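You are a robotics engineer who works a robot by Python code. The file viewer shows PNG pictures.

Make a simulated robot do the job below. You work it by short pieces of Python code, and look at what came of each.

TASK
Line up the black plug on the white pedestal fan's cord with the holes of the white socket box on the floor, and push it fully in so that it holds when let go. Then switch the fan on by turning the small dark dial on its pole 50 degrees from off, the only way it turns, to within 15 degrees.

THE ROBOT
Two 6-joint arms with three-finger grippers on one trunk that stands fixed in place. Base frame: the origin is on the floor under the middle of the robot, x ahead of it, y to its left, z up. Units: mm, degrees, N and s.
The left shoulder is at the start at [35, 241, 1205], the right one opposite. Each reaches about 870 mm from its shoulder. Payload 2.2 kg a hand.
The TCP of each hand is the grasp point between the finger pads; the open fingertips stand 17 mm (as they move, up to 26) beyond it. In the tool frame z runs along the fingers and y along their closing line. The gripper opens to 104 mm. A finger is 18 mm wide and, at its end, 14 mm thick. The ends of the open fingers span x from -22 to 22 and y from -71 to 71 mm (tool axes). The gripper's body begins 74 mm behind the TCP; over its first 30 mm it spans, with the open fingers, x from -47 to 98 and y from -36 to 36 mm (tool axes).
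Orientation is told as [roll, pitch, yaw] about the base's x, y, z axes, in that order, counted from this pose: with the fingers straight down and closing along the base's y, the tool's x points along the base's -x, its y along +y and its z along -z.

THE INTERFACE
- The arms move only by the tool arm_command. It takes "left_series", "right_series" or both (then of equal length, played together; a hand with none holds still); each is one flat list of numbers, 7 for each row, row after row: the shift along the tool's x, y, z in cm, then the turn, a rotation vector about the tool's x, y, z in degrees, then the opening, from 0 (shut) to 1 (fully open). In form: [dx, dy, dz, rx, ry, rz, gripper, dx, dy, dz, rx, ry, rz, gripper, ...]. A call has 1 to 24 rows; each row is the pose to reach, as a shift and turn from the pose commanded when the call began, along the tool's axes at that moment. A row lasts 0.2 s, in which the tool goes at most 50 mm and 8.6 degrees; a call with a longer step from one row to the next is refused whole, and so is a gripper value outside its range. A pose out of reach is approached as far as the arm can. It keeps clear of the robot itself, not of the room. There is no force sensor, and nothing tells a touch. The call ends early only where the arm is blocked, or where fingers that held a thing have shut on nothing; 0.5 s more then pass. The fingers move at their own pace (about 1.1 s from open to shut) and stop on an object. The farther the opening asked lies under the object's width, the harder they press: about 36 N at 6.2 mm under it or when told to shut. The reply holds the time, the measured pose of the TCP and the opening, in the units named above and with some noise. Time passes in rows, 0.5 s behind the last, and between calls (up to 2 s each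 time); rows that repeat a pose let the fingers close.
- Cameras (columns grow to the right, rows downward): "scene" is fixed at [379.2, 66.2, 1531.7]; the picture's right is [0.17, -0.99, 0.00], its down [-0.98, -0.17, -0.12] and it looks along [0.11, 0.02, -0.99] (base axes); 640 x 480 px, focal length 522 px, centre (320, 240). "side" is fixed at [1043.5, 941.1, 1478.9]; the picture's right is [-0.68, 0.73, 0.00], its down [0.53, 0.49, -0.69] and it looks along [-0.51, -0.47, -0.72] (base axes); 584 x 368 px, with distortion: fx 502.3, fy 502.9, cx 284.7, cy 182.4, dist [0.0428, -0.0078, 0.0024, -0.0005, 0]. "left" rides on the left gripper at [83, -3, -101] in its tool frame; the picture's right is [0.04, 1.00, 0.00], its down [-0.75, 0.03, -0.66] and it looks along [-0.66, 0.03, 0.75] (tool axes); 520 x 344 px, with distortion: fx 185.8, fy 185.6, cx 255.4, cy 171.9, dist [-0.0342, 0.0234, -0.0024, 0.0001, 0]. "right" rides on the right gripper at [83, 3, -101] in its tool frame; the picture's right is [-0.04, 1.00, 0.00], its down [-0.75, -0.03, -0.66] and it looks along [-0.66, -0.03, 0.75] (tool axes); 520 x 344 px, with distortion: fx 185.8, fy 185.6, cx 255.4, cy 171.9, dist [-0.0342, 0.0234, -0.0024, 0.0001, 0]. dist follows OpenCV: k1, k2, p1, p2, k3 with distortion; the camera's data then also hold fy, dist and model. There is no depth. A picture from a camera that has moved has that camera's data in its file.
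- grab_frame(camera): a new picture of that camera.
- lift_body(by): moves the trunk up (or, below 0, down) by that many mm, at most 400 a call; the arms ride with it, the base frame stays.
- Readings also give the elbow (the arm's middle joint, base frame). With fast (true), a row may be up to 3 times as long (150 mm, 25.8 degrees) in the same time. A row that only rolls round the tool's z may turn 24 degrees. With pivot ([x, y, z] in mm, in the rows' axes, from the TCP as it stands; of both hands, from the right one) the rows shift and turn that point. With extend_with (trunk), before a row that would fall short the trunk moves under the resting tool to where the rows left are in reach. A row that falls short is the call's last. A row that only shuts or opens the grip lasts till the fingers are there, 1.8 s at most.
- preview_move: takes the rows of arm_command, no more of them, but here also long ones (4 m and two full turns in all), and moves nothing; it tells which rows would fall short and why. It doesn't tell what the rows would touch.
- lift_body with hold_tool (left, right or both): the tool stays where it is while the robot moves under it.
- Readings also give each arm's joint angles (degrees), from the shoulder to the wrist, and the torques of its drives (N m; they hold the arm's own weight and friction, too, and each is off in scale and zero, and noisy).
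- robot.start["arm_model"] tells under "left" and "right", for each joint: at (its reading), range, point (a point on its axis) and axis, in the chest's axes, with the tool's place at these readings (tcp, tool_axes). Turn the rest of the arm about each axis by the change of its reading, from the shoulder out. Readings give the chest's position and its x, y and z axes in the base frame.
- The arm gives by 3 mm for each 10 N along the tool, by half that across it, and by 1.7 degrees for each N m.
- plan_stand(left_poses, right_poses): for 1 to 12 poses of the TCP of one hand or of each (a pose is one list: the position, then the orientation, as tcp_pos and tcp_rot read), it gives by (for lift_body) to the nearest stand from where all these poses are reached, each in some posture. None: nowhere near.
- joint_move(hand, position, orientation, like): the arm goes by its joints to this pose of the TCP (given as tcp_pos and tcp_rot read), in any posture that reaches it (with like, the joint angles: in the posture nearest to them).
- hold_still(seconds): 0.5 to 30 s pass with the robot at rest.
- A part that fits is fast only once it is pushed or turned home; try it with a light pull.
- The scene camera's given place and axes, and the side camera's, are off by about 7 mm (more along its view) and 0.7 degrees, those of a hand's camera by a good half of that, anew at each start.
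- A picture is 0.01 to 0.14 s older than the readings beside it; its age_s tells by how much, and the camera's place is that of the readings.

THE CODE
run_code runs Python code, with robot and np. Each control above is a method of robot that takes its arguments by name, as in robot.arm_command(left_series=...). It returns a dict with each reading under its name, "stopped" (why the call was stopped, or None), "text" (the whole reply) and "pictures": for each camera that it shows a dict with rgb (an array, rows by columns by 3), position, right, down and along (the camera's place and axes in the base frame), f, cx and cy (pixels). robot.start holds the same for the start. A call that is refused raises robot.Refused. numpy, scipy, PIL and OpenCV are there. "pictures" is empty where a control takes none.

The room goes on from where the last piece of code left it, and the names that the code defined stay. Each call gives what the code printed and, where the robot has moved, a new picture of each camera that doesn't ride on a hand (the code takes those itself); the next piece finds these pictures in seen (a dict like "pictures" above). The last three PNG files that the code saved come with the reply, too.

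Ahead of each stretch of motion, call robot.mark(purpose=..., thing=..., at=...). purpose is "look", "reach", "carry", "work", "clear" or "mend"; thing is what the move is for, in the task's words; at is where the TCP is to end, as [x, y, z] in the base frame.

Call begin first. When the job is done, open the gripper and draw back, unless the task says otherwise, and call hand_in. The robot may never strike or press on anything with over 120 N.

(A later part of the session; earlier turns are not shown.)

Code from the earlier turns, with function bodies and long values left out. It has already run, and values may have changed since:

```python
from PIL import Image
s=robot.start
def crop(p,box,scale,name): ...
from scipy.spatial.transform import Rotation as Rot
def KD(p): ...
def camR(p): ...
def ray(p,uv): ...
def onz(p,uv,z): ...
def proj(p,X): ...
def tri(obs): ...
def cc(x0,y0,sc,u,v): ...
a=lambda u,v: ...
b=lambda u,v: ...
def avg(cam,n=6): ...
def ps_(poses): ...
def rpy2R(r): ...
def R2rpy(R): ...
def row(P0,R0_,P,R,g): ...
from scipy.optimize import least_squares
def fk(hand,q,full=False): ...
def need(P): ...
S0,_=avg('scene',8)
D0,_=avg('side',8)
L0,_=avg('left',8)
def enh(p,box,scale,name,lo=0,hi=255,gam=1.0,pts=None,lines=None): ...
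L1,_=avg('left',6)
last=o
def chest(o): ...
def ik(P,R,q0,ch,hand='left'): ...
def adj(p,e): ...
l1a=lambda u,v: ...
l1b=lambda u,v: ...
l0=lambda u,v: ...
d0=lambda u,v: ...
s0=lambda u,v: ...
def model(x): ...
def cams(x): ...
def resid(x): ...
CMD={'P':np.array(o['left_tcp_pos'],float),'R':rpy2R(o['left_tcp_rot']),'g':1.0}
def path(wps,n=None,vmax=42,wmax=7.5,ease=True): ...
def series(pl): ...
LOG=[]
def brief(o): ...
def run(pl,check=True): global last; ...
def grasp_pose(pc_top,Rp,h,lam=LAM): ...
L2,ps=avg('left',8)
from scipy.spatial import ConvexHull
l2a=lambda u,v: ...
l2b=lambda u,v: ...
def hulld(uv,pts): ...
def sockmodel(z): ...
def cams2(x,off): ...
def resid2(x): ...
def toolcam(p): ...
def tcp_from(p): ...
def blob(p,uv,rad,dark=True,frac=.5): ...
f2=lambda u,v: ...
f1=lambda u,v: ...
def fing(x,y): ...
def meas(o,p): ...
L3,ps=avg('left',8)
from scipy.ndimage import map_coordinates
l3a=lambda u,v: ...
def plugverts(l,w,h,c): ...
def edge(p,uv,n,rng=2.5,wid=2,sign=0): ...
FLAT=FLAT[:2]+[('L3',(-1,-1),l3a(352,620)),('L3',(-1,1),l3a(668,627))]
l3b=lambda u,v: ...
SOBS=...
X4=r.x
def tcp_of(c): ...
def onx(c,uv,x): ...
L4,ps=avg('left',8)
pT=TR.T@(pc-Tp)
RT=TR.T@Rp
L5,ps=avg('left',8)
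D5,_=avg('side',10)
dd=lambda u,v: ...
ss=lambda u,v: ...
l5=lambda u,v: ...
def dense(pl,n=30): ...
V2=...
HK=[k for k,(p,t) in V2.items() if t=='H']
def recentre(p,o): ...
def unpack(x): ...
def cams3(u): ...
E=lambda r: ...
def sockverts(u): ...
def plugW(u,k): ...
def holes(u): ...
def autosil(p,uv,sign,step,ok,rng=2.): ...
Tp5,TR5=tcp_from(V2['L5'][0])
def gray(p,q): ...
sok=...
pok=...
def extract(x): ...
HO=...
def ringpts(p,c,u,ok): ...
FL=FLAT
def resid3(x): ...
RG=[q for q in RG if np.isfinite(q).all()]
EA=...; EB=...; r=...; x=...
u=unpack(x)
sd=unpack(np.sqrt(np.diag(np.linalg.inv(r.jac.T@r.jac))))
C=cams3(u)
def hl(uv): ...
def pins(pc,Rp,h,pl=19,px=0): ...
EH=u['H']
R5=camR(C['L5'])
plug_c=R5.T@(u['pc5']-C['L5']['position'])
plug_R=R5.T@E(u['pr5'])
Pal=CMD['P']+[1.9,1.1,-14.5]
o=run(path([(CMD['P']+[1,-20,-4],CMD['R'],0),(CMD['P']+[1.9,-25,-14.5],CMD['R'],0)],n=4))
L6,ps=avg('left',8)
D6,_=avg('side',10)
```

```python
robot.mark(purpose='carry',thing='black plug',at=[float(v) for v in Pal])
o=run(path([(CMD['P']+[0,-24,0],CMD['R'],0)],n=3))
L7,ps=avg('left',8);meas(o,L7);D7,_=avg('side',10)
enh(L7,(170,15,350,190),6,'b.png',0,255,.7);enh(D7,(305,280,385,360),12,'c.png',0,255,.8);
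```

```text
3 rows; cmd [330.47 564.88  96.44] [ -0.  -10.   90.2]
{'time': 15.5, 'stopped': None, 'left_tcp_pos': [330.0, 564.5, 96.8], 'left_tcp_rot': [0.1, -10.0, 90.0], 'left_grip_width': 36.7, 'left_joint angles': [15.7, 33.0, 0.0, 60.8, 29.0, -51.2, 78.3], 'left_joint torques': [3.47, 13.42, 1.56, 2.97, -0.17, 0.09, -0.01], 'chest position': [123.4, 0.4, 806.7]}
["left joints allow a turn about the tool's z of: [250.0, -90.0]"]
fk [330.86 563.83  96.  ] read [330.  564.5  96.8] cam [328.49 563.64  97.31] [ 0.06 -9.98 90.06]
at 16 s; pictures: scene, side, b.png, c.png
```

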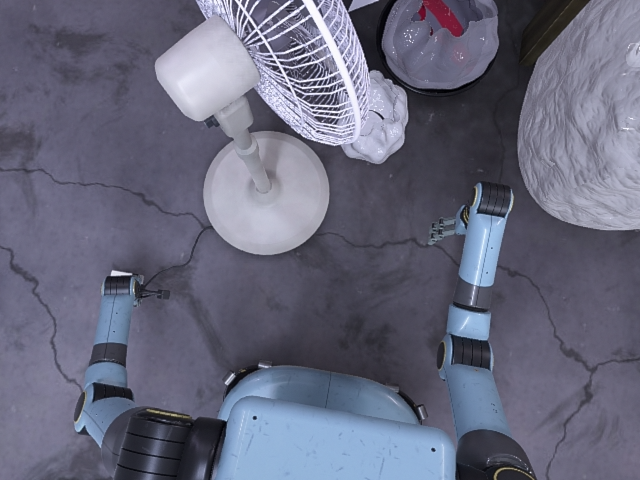

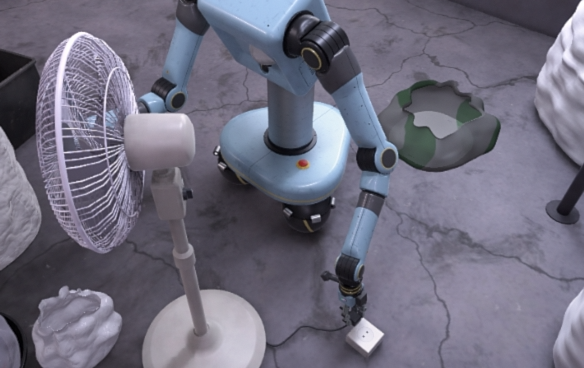

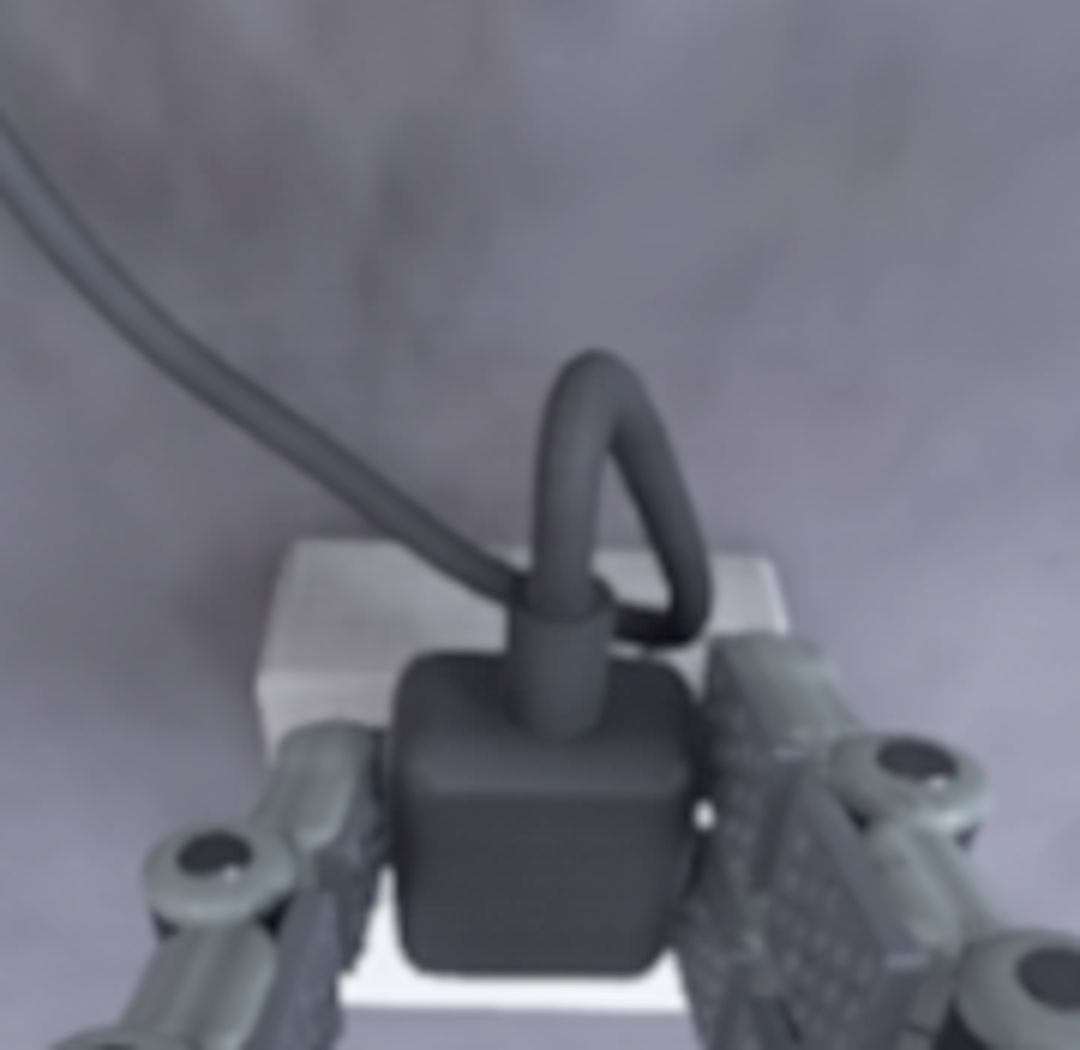

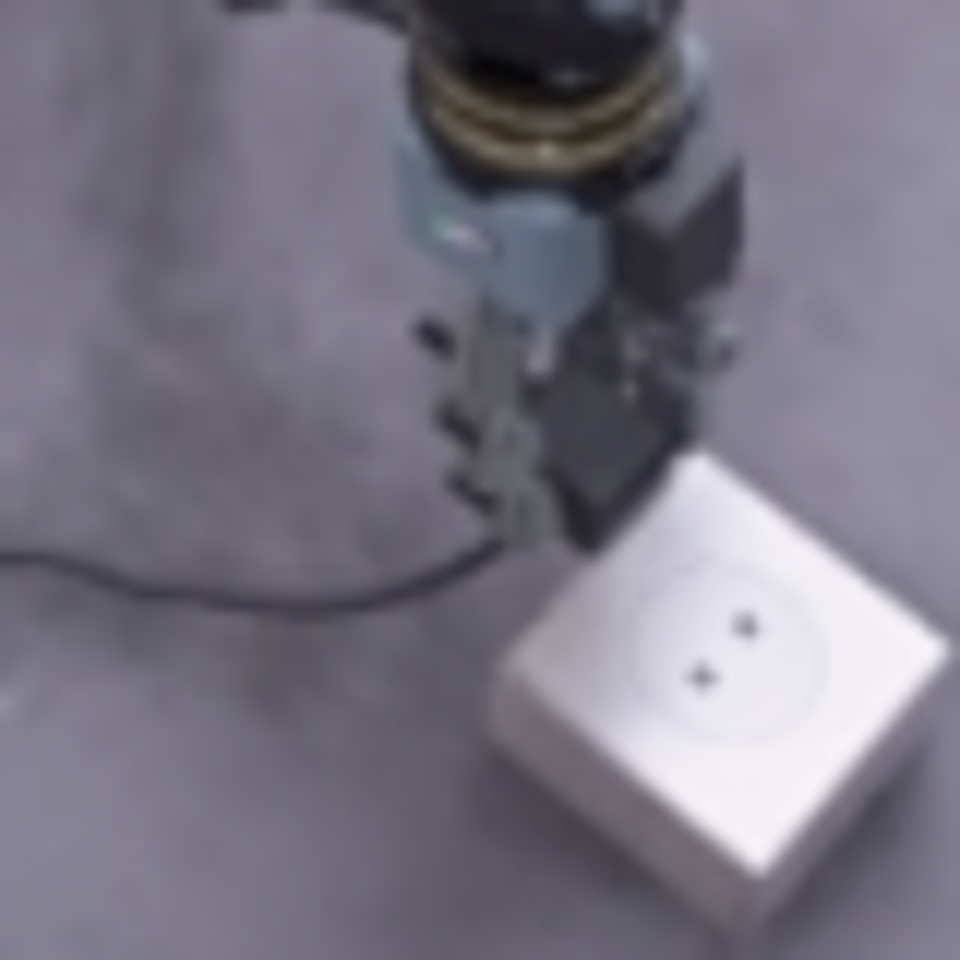

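```python
def register(p,o,ok,show=None):
    c0=adj(recentre(p,o),EH);SV=sockverts(u);e=np.zeros(6)
    for it in range(3):
        pts=[q for q in autosil(p,proj(adj(c0,e),SV),-1,5,ok) if np.isfinite(q).all()]
        r=least_squares(lambda e:np.r_[hulld(proj(adj(c0,e),SV),pts)/.25,e/[.8,.8,.8,.08,.08,.08]],e,loss='soft_l1');e=r.x
    c=adj(c0,e);print('reg',e,len(pts),r.cost)
    pc_=c['position']+camR(c)@plug_c;R_=camR(c)@plug_R
    print('plug',pc_,Rot.from_matrix(R_).as_euler('xyz',degrees=True),'pins-holes',pins(pc_,R_,u['dim'][2],18.5)-holes(u))
    if show: enh(p,(170,15,350,190),6,show,0,255,.7,pts=pts,lines=hl(proj(c,SV))+hl(proj(c,plugverts(*u['dim'])@R_.T+pc_)))
    return c
c6=register(L6,LOG[4][1],lambda q,n:q[1]<120 and not(205<q[0]<220 and q[1]<97) and not(256<q[0]<283))
c7=register(L7,LOG[5][1],lambda q,n:(q[1]<135 and q[0]<233) or(q[0]>290 and q[1]<117) or(q[1]>178 and 232<q[0]<280),'a.png')
S7,_=avg('scene',8);s7=adj(S7,u['S']);d7=adj(D7,u['D']);l7=lambda a_,b_:cc(170,15,6,a_,b_)
cd=dense([cc(305,280,12,*q) for q in[(540,525),(495,545),(450,572),(400,592),(320,607),(200,598),(120,585),(30,558)]])
for q in[(505,588),(430,540),(350,482),(250,415),(130,305)]:
    print(q,min((tri([(c7,l7(*q)),(d7,v)]) for v in cd),key=lambda t:t[1][0]))
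for z in(25,35,45): print(onz(c7,l7(675,625),z))
enh(S7,(110,250,190,320),12,'b.png',0,255,.8);
```

```text
reg [ 0.46  0.74  0.55 -0.03  0.01 -0.  ] 22 2.6434925907089046
plug [330.18 594.7   75.98] [-0.34 -0.38 89.38] pins-holes [[  0.81 -24.98   7.02]
 [  0.81 -24.9    6.91]]
reg [-0.22  0.69  0.97 -0.03 -0.02 -0.  ] 20 4.6454556969943654
plug [329.97 569.93  75.92] [-0.32 -0.31 89.48] pins-holes [[  0.59 -49.78   6.95]
 [  0.59 -49.73   6.85]]
(505, 588) (array([334.35, 562.39,  36.96]), [0.0, 0.0])
(430, 540) (array([344.78, 556.99,  34.28]), [0.0, 0.0])
(350, 482) (array([355.77, 551.78,  29.1 ]), [0.1, 0.1])
(250, 415) (array([368.58, 544.31,  26.42]), [0.0, 0.0])
(130, 305) (array([382.24, 532.47,  23.23]), [0.0, 0.0])
[307.33 576.    25.  ]
[309.34 569.    35.  ]
[311.35 561.99  45.  ]
at 16 s; pictures: a.png, b.png
```

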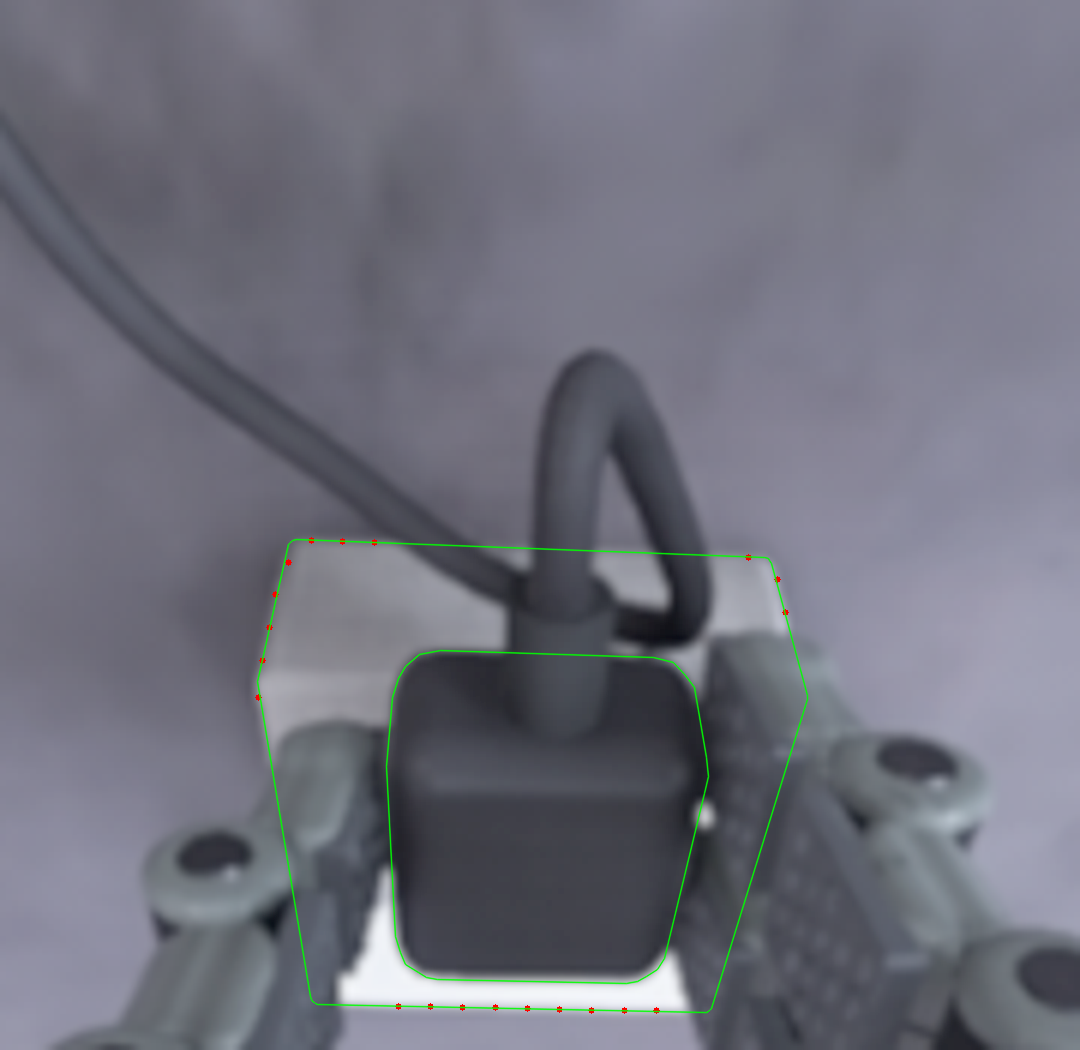

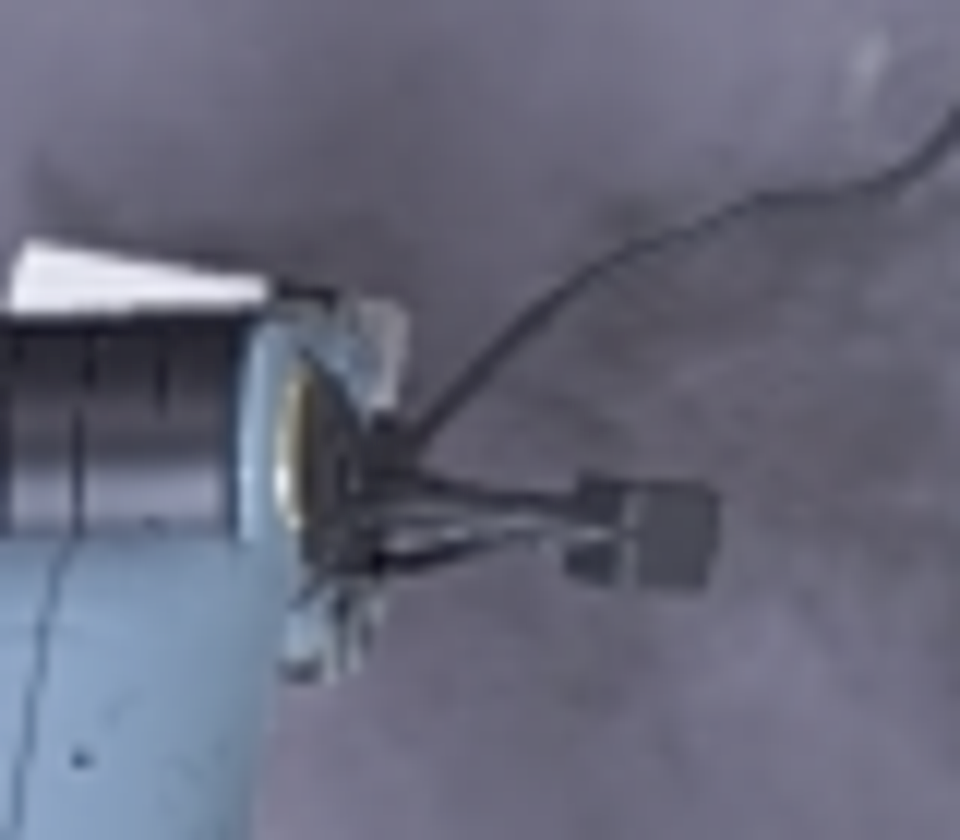

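```python
Pal=CMD['P']+[-0.6,49.7,-4.0]
robot.mark(purpose='carry',thing='black plug',at=[float(v) for v in Pal])
Rh2=rpy2R([0,-9.8,90.3])
o=run(path([(CMD['P']+[0,5,-3.8],CMD['R'],0),(Pal,Rh2,0)],n=7))
L8,ps=avg('left',8);meas(o,L8);D8,_=avg('side',10)
enh(L8,(170,15,350,190),6,'b.png',0,255,.7);enh(D8,(325,280,405,360),12,'c.png',0,255,.8);
```

```text
7 rows; cmd [329.87 614.58  92.44] [ 0.  -9.8 90.3]
{'time': 17.2, 'stopped': None, 'left_tcp_pos': [330.0, 615.0, 91.9], 'left_tcp_rot': [-0.1, -9.4, 90.7], 'left_grip_width': 36.7, 'left_joint angles': [22.3, 35.6, 0.0, 46.6, 37.1, -46.5, 67.0], 'left_joint torques': [3.14, 15.27, 1.08, 1.34, -0.68, -0.01, -0.01], 'chest position': [123.3, 0.2, 806.8]}
["left joints allow a turn about the tool's z of: [240.0, -100.0]"]
fk [330.59 615.66  92.37] read [330.  615.   91.9] cam [329.24 616.04  92.21] [-0.11 -9.46 90.56]
at 17 s; pictures: scene, side, b.png, c.png
```

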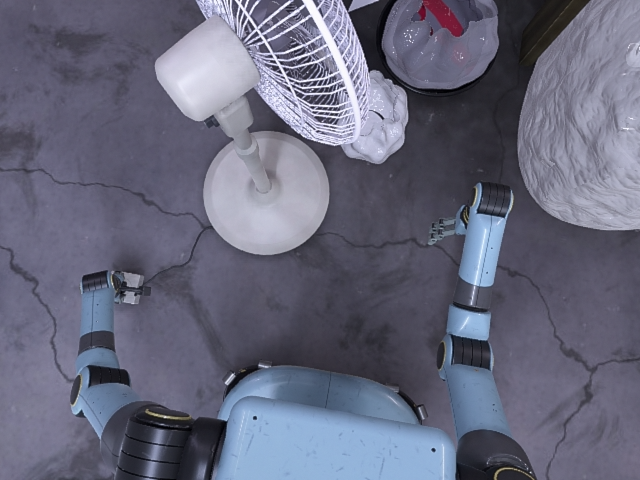

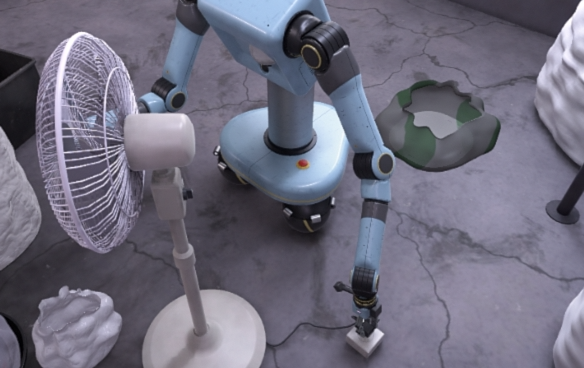

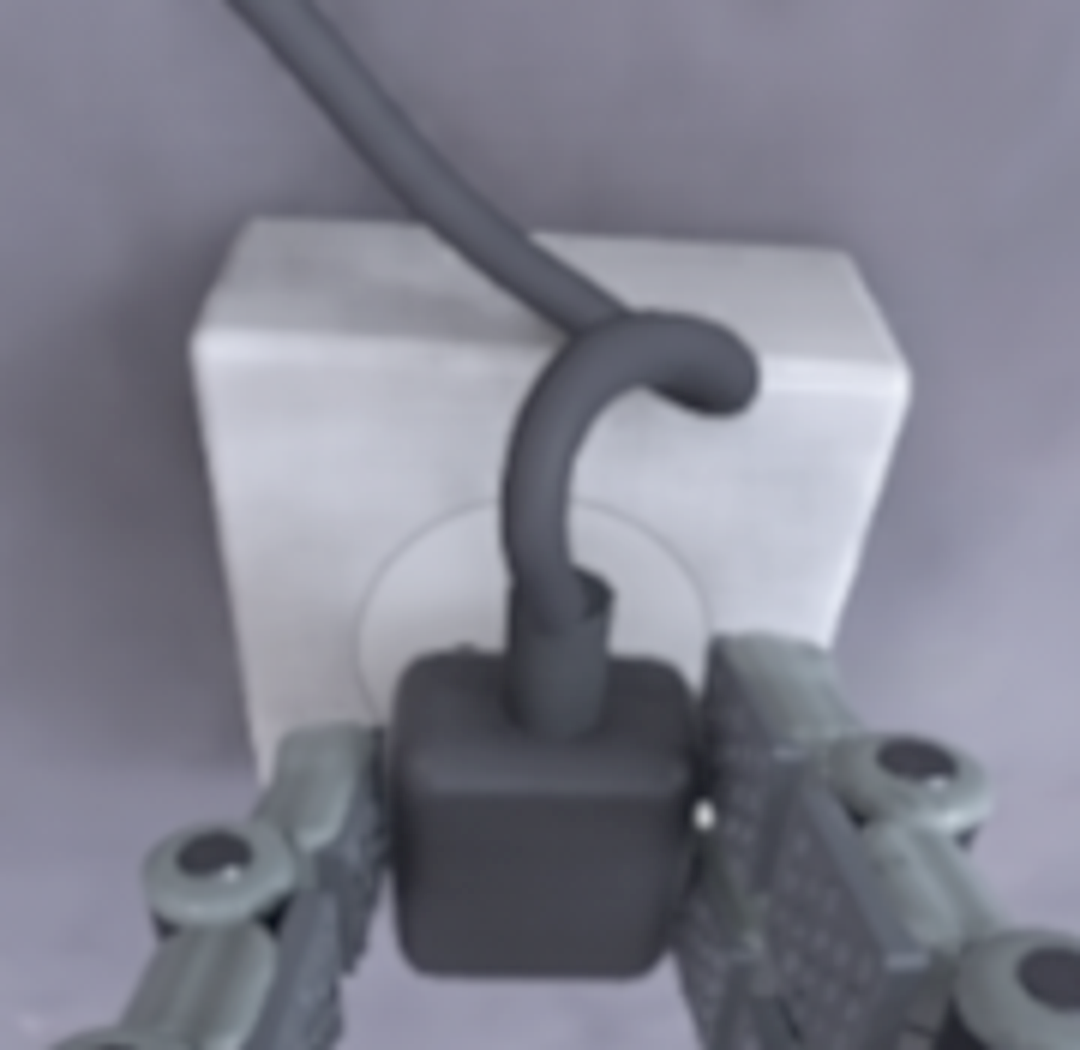

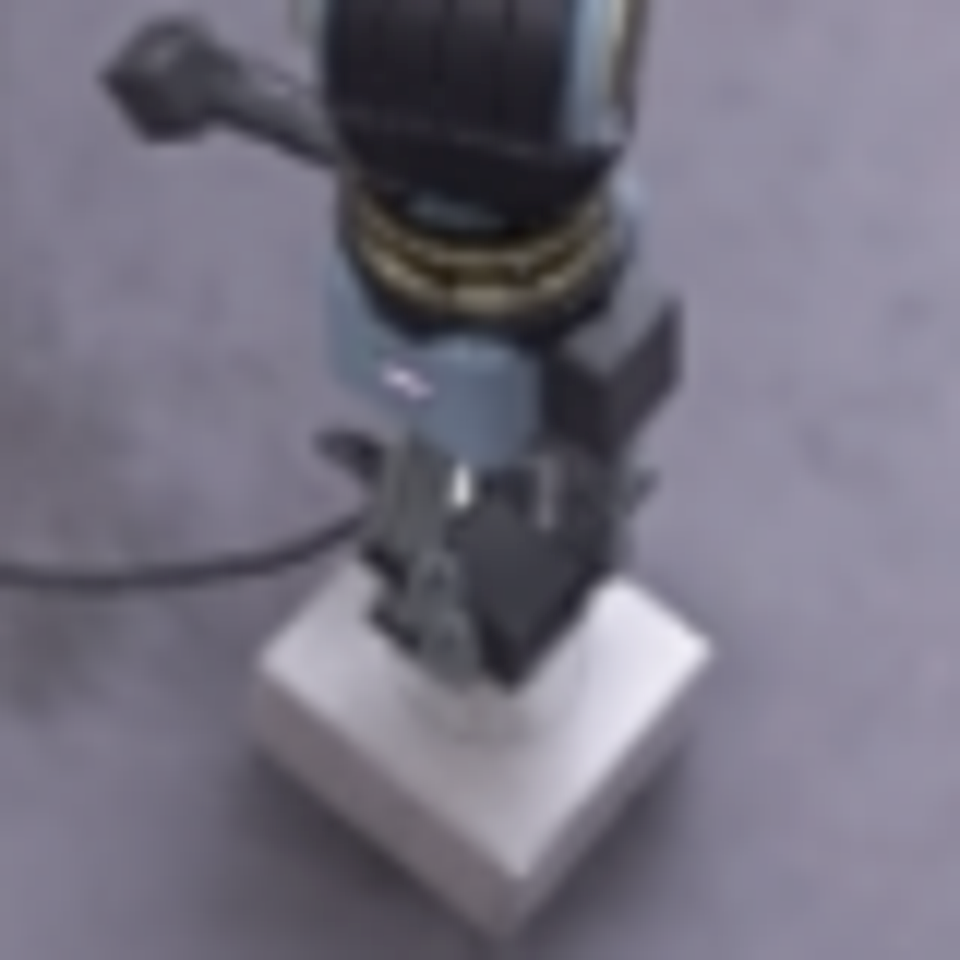

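```python
ok8=lambda q,n:(q[1]<132 and q[0]<234) or(q[0]>266 and q[1]<118)
c8=register(L8,last,ok8,'a.png')
d8=adj(D8,u['D']);pc8=c8['position']+camR(c8)@plug_c;R8=camR(c8)@plug_R
uv=proj(d8,plugverts(*u['dim'])@R8.T+pc8)
enh(D8,(342,312,390,360),20,'c.png',0,255,.7,lines=hl(uv)+hl(proj(d8,sockverts(u))));
# front face of the plug in the side views: outward offset in px
for Dk,ck in((D6,c6),(D7,c7),(D8,c8)):
    dk=adj(Dk,u['D']);pk=ck['position']+camR(ck)@plug_c;Rk=camR(ck)@plug_R;uv=proj(dk,plugverts(*u['dim'])@Rk.T+pk)
    pts=autosil(Dk,uv,1,2,lambda q,n:n[0]>.5 and n[1]>.5);print(hulld(uv,pts))
```

```text
reg [ 0.42  0.17 -0.33 -0.02  0.    0.02] 40 10.642668326013675
plug [329.47 619.97  71.85] [-0.46  0.22 89.95] pins-holes [[ 0.16  0.07  2.91]
 [ 0.16 -0.04  2.75]]
[-0.28 -0.35 -0.33]
[-0.32 -0.25 -0.34]
[-0.48 -0.53 -0.5 ]
at 17 s; pictures: a.png, c.png
```

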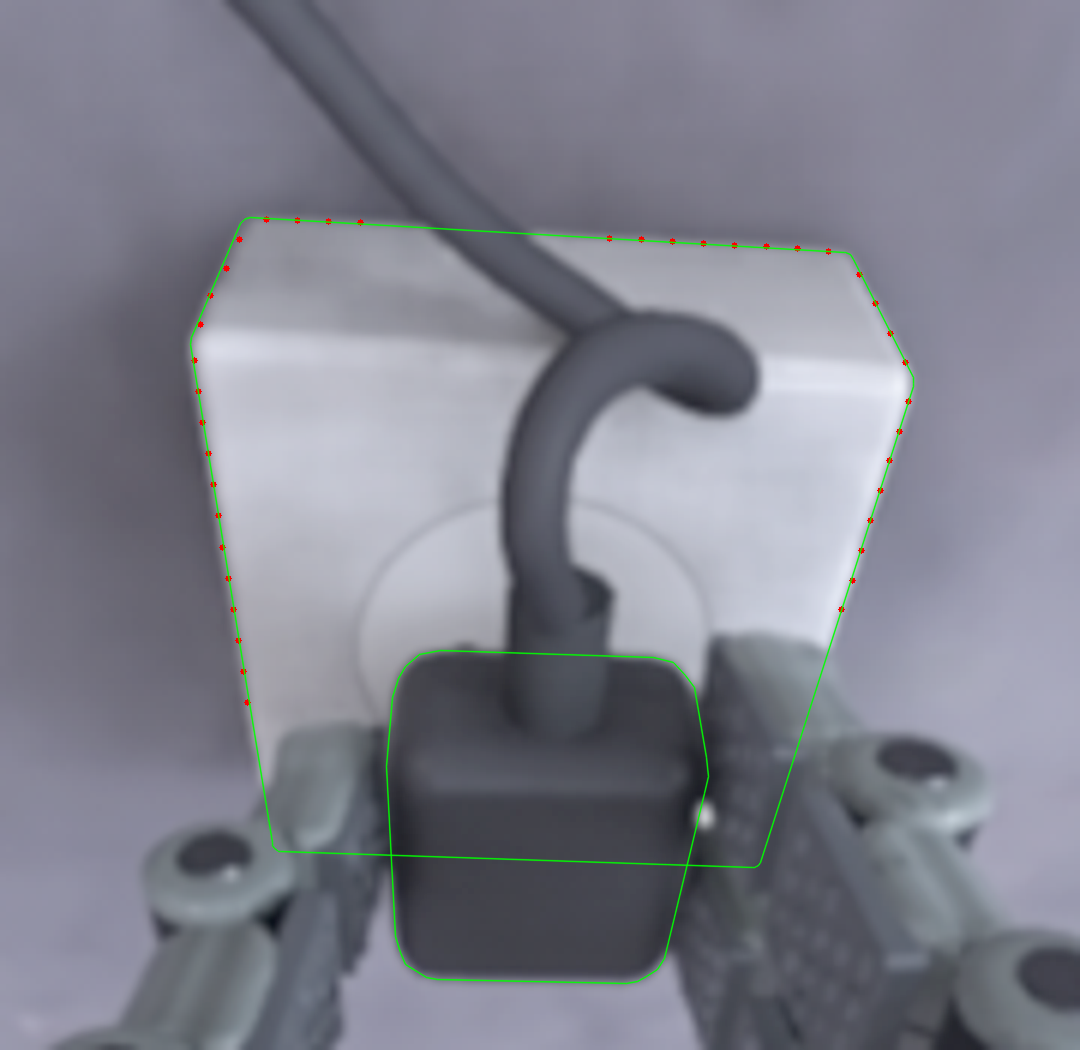

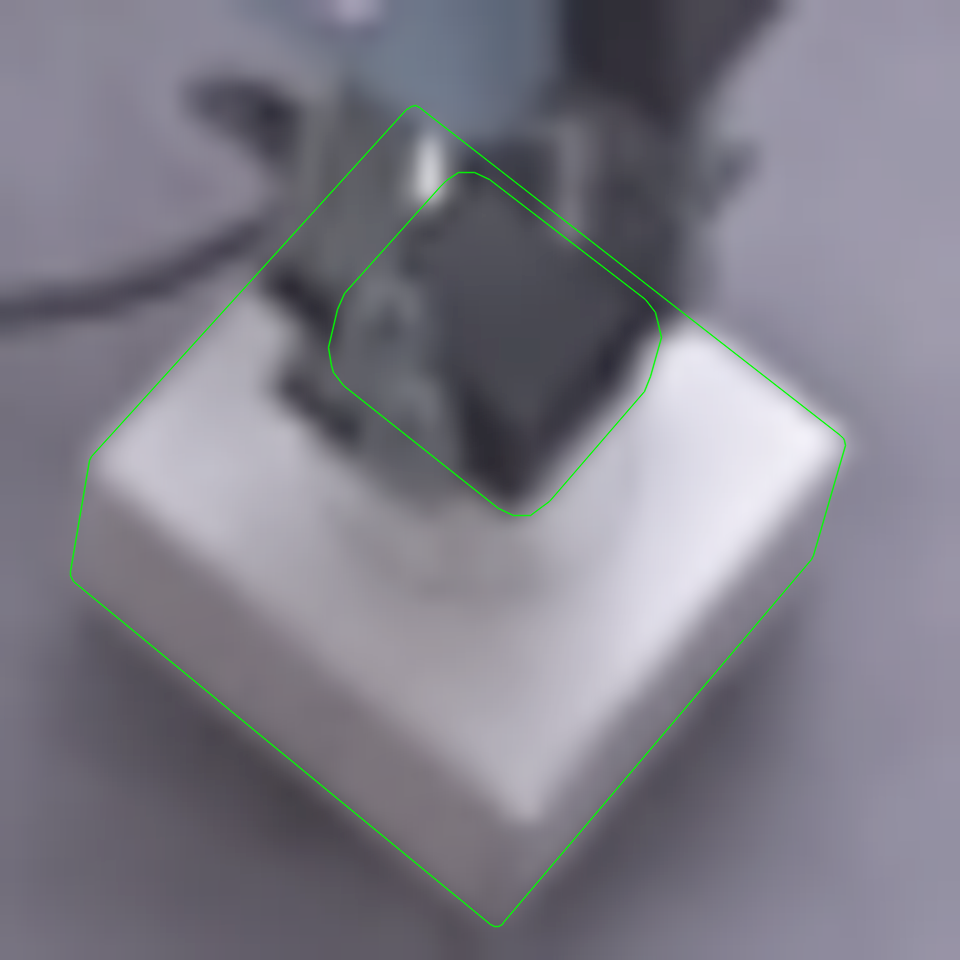

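```python
Pins0=CMD['P']+[-0.1,0.3,0]
robot.mark(purpose='work',thing='black plug',at=[float(v) for v in Pins0+[0,0,-21.5]])
o=run([(Pins0+[0,0,-z],CMD['R'],0) for z in(2,4.5,7.5,10)])
L9,ps=avg('left',8);meas(o,L9)
c9=register(L9,last,lambda q,n:(q[1]<132 and q[0]<225) or(q[0]>296 and q[1]<118),'a.png')
```

```text
4 rows; cmd [329.77 614.88  82.44] [ 0.  -9.8 90.3]
{'time': 18.3, 'stopped': None, 'left_tcp_pos': [329.9, 613.8, 85.5], 'left_tcp_rot': [0.3, -9.4, 90.6], 'left_grip_width': 36.7, 'left_joint angles': [24.5, 34.5, 0.0, 42.7, 36.5, -45.3, 65.2], 'left_joint torques': [4.2, 14.06, 1.53, 1.45, -0.59, 0.7, 0.0], 'chest position': [123.1, -0.1, 806.9]}
["left joints allow a turn about the tool's z of: [230.0, -100.0]"]
fk [329.84 614.21  83.85] read [329.9 613.8  85.5] cam [329.47 614.74  83.94] [ 0.27 -9.41 90.62]
reg [-0.19  0.88  0.16 -0.04 -0.04  0.03] 31 6.760163680170917
plug [329.72 619.52  64.29] [-0.11  0.25 90.04] pins-holes [[ 0.22 -0.38 -4.71]
 [ 0.22 -0.52 -4.75]]
at 18 s; pictures: scene, side, a.png
```

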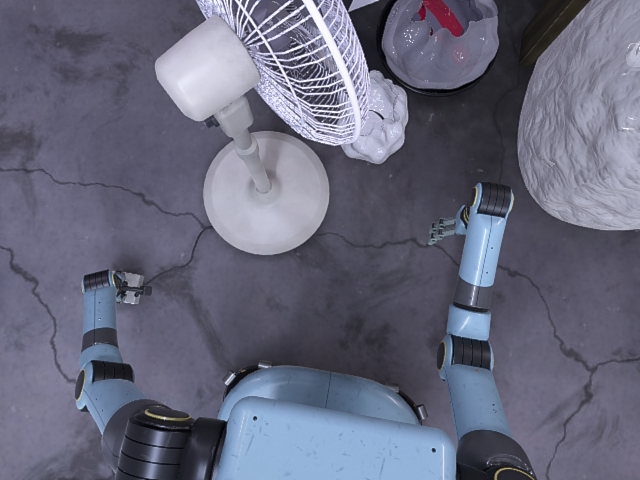

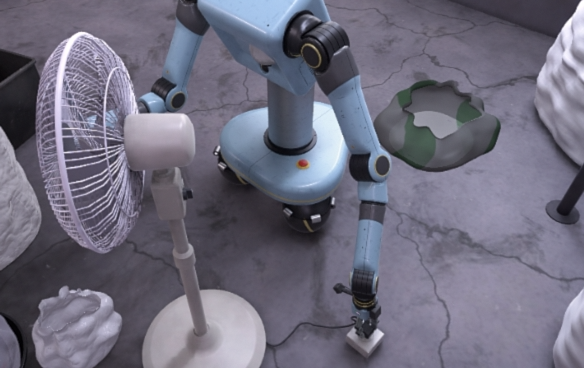

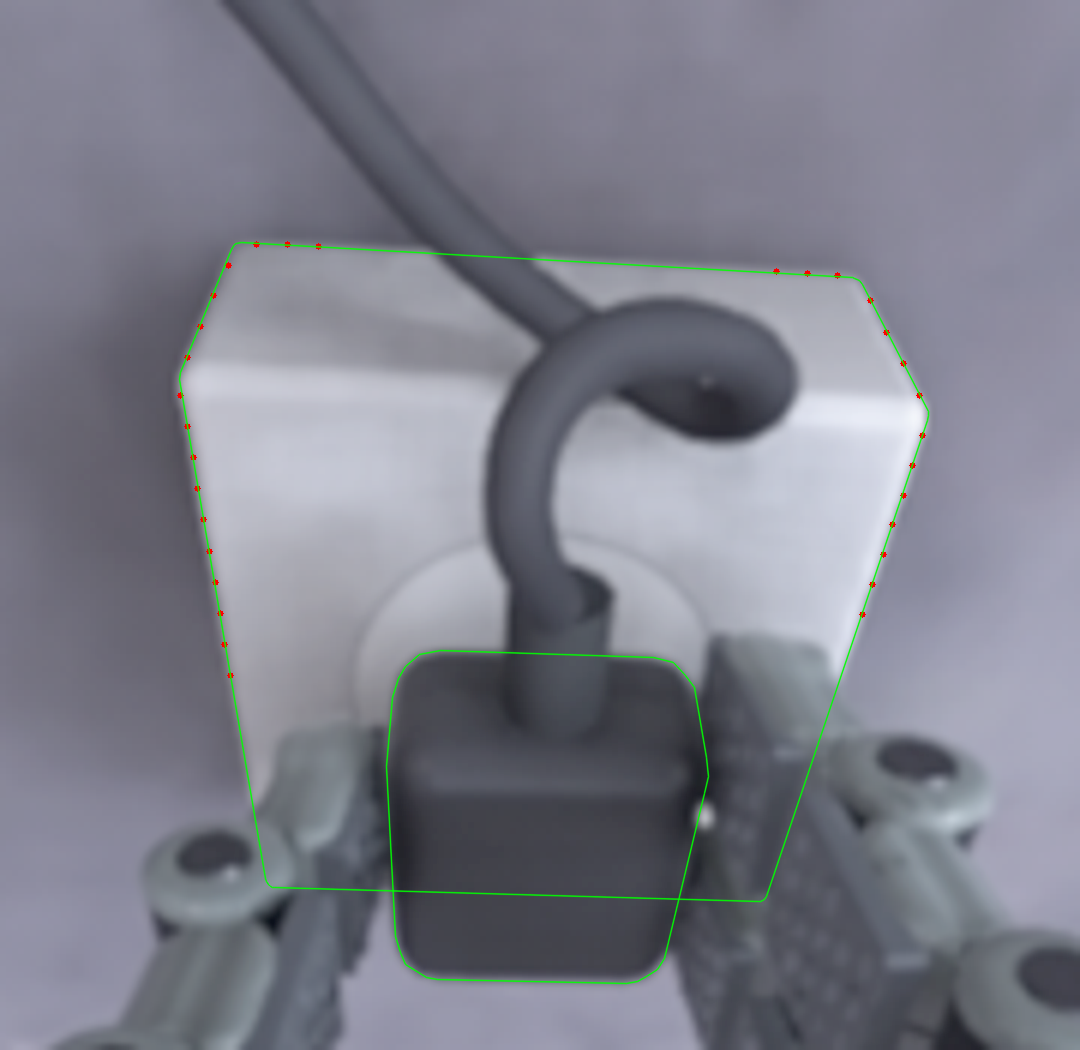

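```python
o=run([(Pins0+[0,0,-z],CMD['R'],0) for z in(13,16,19,21.5,24)])
L10,ps=avg('left',8);meas(o,L10)
okd=lambda q,n:(q[1]<130 and q[0]<222) or(q[0]>312 and q[1]<118)
c10=register(L10,last,okd,'a.png')
```

```text
5 rows; cmd [329.77 614.88  68.44] [ 0.  -9.8 90.3]
{'time': 19.8, 'stopped': None, 'left_tcp_pos': [329.8, 615.2, 72.5], 'left_tcp_rot': [0.0, -9.4, 90.3], 'left_grip_width': 36.3, 'left_joint angles': [28.3, 33.2, 0.0, 35.4, 37.1, -42.0, 61.0], 'left_joint torques': [3.25, 14.32, 1.54, 0.01, -0.82, 1.16, 0.08], 'chest position': [122.9, -1.3, 807.4]}
["left joints allow a turn about the tool's z of: [230.0, -110.0]"]
fk [330.09 614.3   72.14] read [329.8 615.2  72.5] cam [329.1  614.29  71.65] [ 0.13 -9.36 90.45]
reg [-0.11  0.58  0.27 -0.03 -0.03  0.  ] 28 4.90506930075809
plug [329.65 619.67  51.7 ] [-0.26  0.31 89.87] pins-holes [[  0.23  -0.29 -17.27]
 [  0.23  -0.38 -17.36]]
at 20 s; pictures: scene, side, a.png
```

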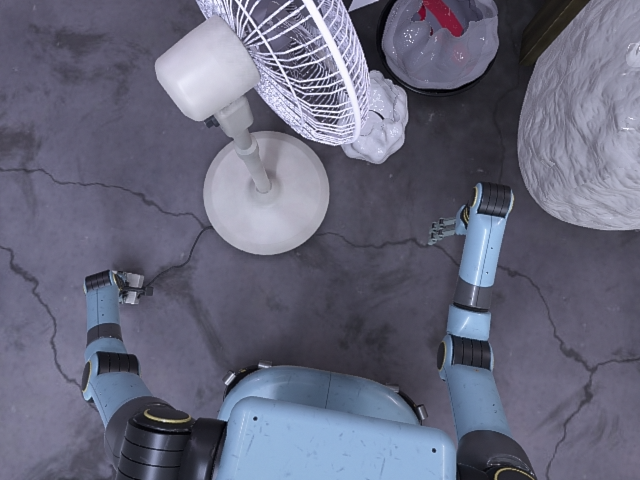

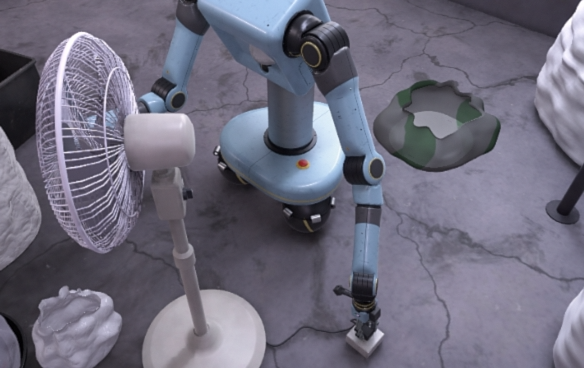

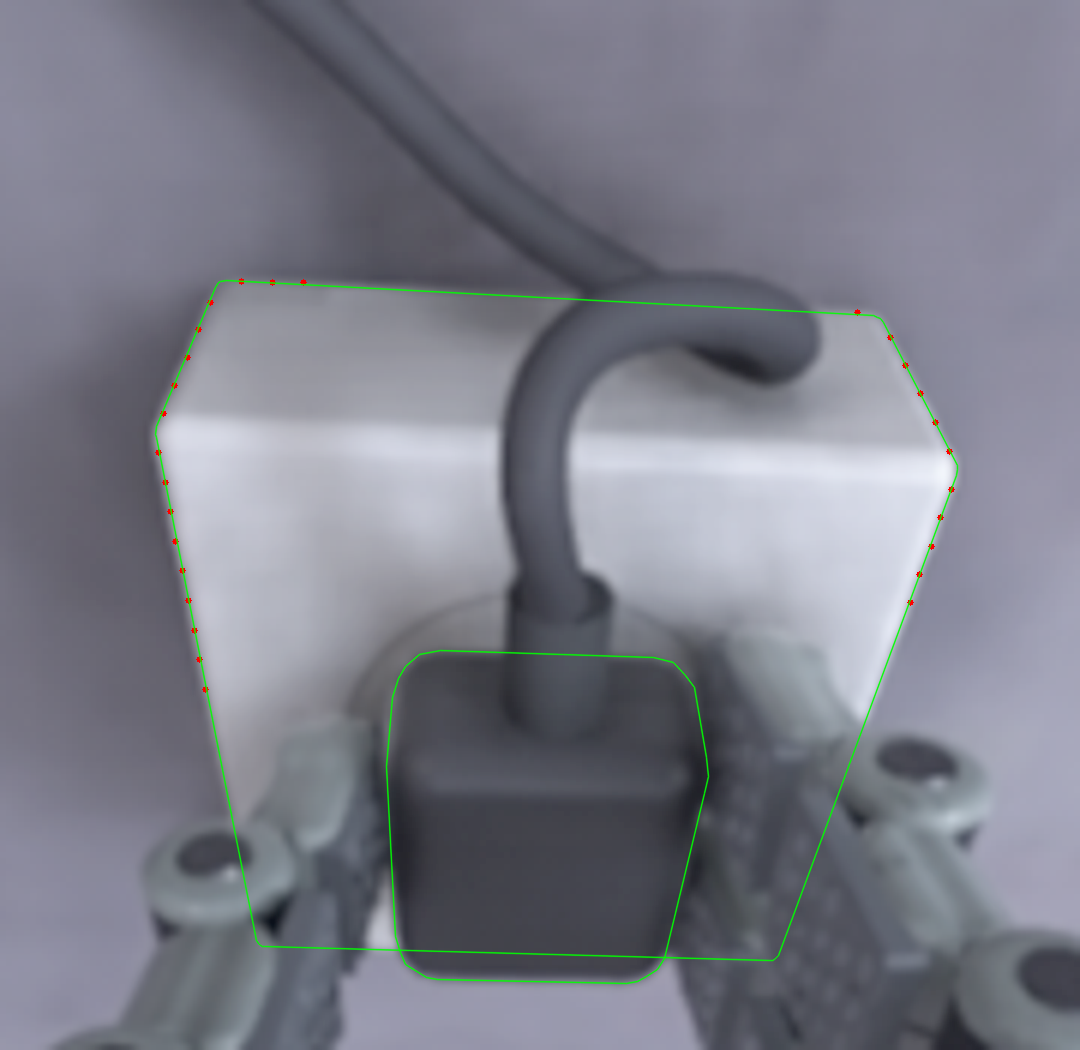

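```python
o=run([(Pins0+[0,0,-z],CMD['R'],0) for z in(26.5,29,31)])
L11,ps=avg('left',8);meas(o,L11)
c11=register(L11,last,okd,'a.png')
```

```text
3 rows; cmd [329.77 614.88  61.44] [ 0.  -9.8 90.3]
{'time': 20.8, 'stopped': None, 'left_tcp_pos': [330.1, 615.5, 70.1], 'left_tcp_rot': [0.5, -9.8, 90.3], 'left_grip_width': 36.3, 'left_joint angles': [29.8, 32.8, 0.0, 32.9, 36.6, -41.2, 60.0], 'left_joint torques': [3.41, 11.25, 1.23, -0.58, -0.58, 1.88, 0.12], 'chest position': [122.7, -0.6, 807.9]}
["left joints allow a turn about the tool's z of: [230.0, -110.0]"]
fk [330.79 616.76  70.47] read [330.1 615.5  70.1] cam [329.94 615.37  68.63] [ 0.33 -9.74 90.28]
reg [ 0.33  0.05 -0.41 -0.01 -0.02  0.01] 27 4.627155945289784
plug [329.8  620.35  49.47] [-0.06 -0.06 89.74] pins-holes [[  0.28   0.56 -19.54]
 [  0.28   0.52 -19.56]]
at 21 s; pictures: scene, side, a.png
```

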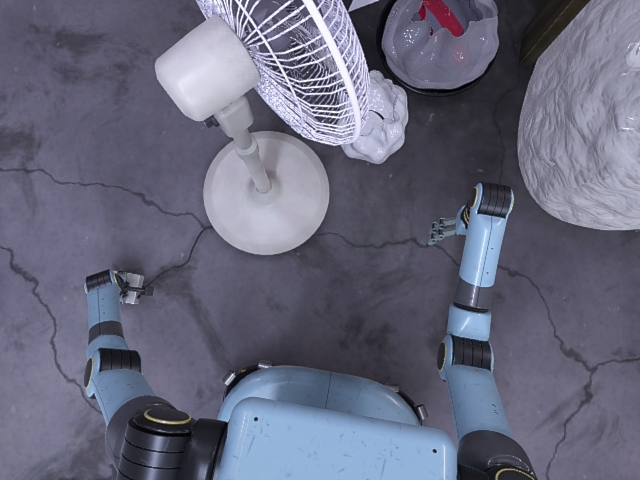

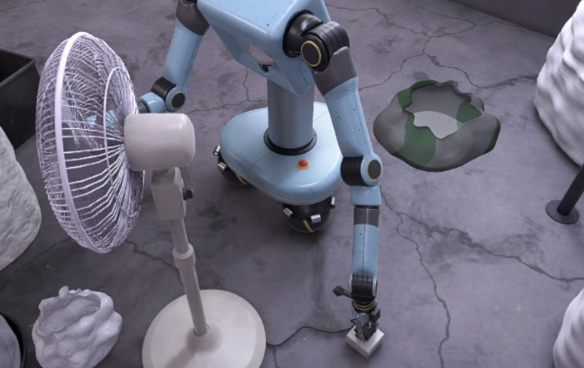

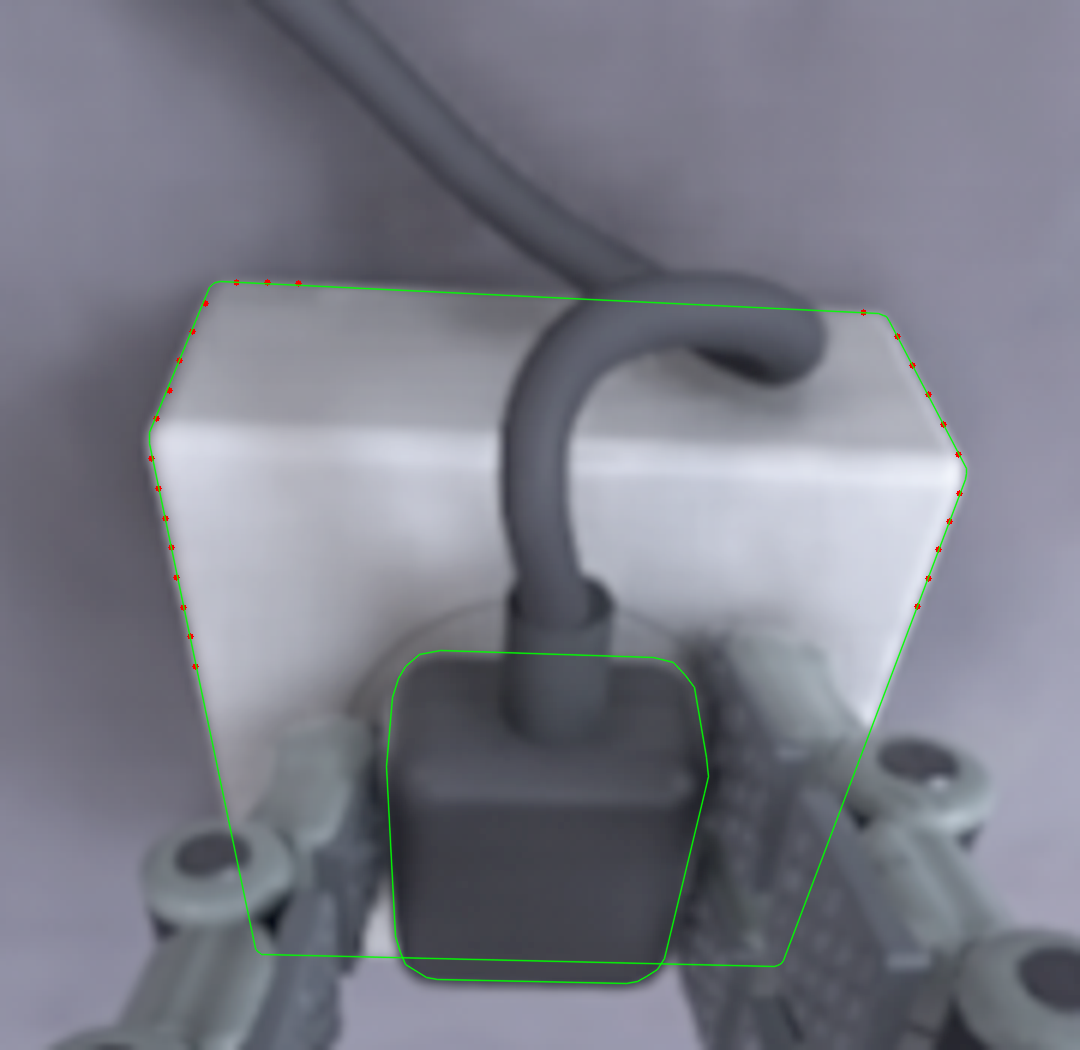

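```python
D11,_=avg('side',12)
robot.mark(purpose='work',thing='black plug',at=[float(Pins0[0]),float(Pins0[1]),71.])
o=run([(np.r_[Pins0[:2],z],CMD['R'],0) for z in(66,70.5,73,74)])
L12,ps=avg('left',8);meas(o,L12);D12,_=avg('side',12)
c12=register(L12,last,okd,'a.png')
for p in(L8,L9,L10,L11,L12): print(edge(p,l7(470,655),(0,-1),wid=3,sign=1),edge(p,l7(545,795),(0,-1),wid=8,sign=1),edge(p,l7(530,980),(0,1),wid=8,sign=1))
Image.fromarray(np.hstack([enh(D11,(342,312,390,360),12,None,0,255,.7),enh(D12,(342,312,390,360),12,None,0,255,.7)])).save('b.png')
```

```text
4 rows; cmd [329.77 614.88  74.  ] [ 0.  -9.8 90.3]
{'time': 21.9, 'stopped': None, 'left_tcp_pos': [329.7, 615.4, 70.2], 'left_tcp_rot': [-0.2, -9.9, 90.5], 'left_grip_width': 36.3, 'left_joint angles': [27.7, 33.1, 0.0, 36.3, 36.4, -41.5, 61.9], 'left_joint torques': [4.53, 17.15, 1.17, 2.47, -0.38, -0.71, 0.07], 'chest position': [123.6, 1.6, 806.5]}
["left joints allow a turn about the tool's z of: [230.0, -110.0]"]
fk [329.97 615.18  69.28] read [329.7 615.4  70.2] cam [328.88 616.25  68.91] [-0.19 -9.92 90.37]
reg [-0.06  0.58 -0.48 -0.03 -0.04  0.01] 27 4.06558209823981
plug [329.62 620.28  49.56] [-0.57 -0.26 89.73] pins-holes [[  0.37   0.59 -19.36]
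 [  0.37   0.55 -19.55]]
[247.83 122.43] [260.33 146.76] [257.83 177.87]
[247.83 122.99] [260.33 146.79] [257.83 177.86]
[247.83 123.18] [260.33 146.98] [257.83 177.87]
[247.83 123.89] [260.33 148.36] [257.83 179.17]
[247.83 123.9 ] [260.33 148.42] [257.83 179.21]
at 22 s; pictures: scene, side, a.png, b.png
```

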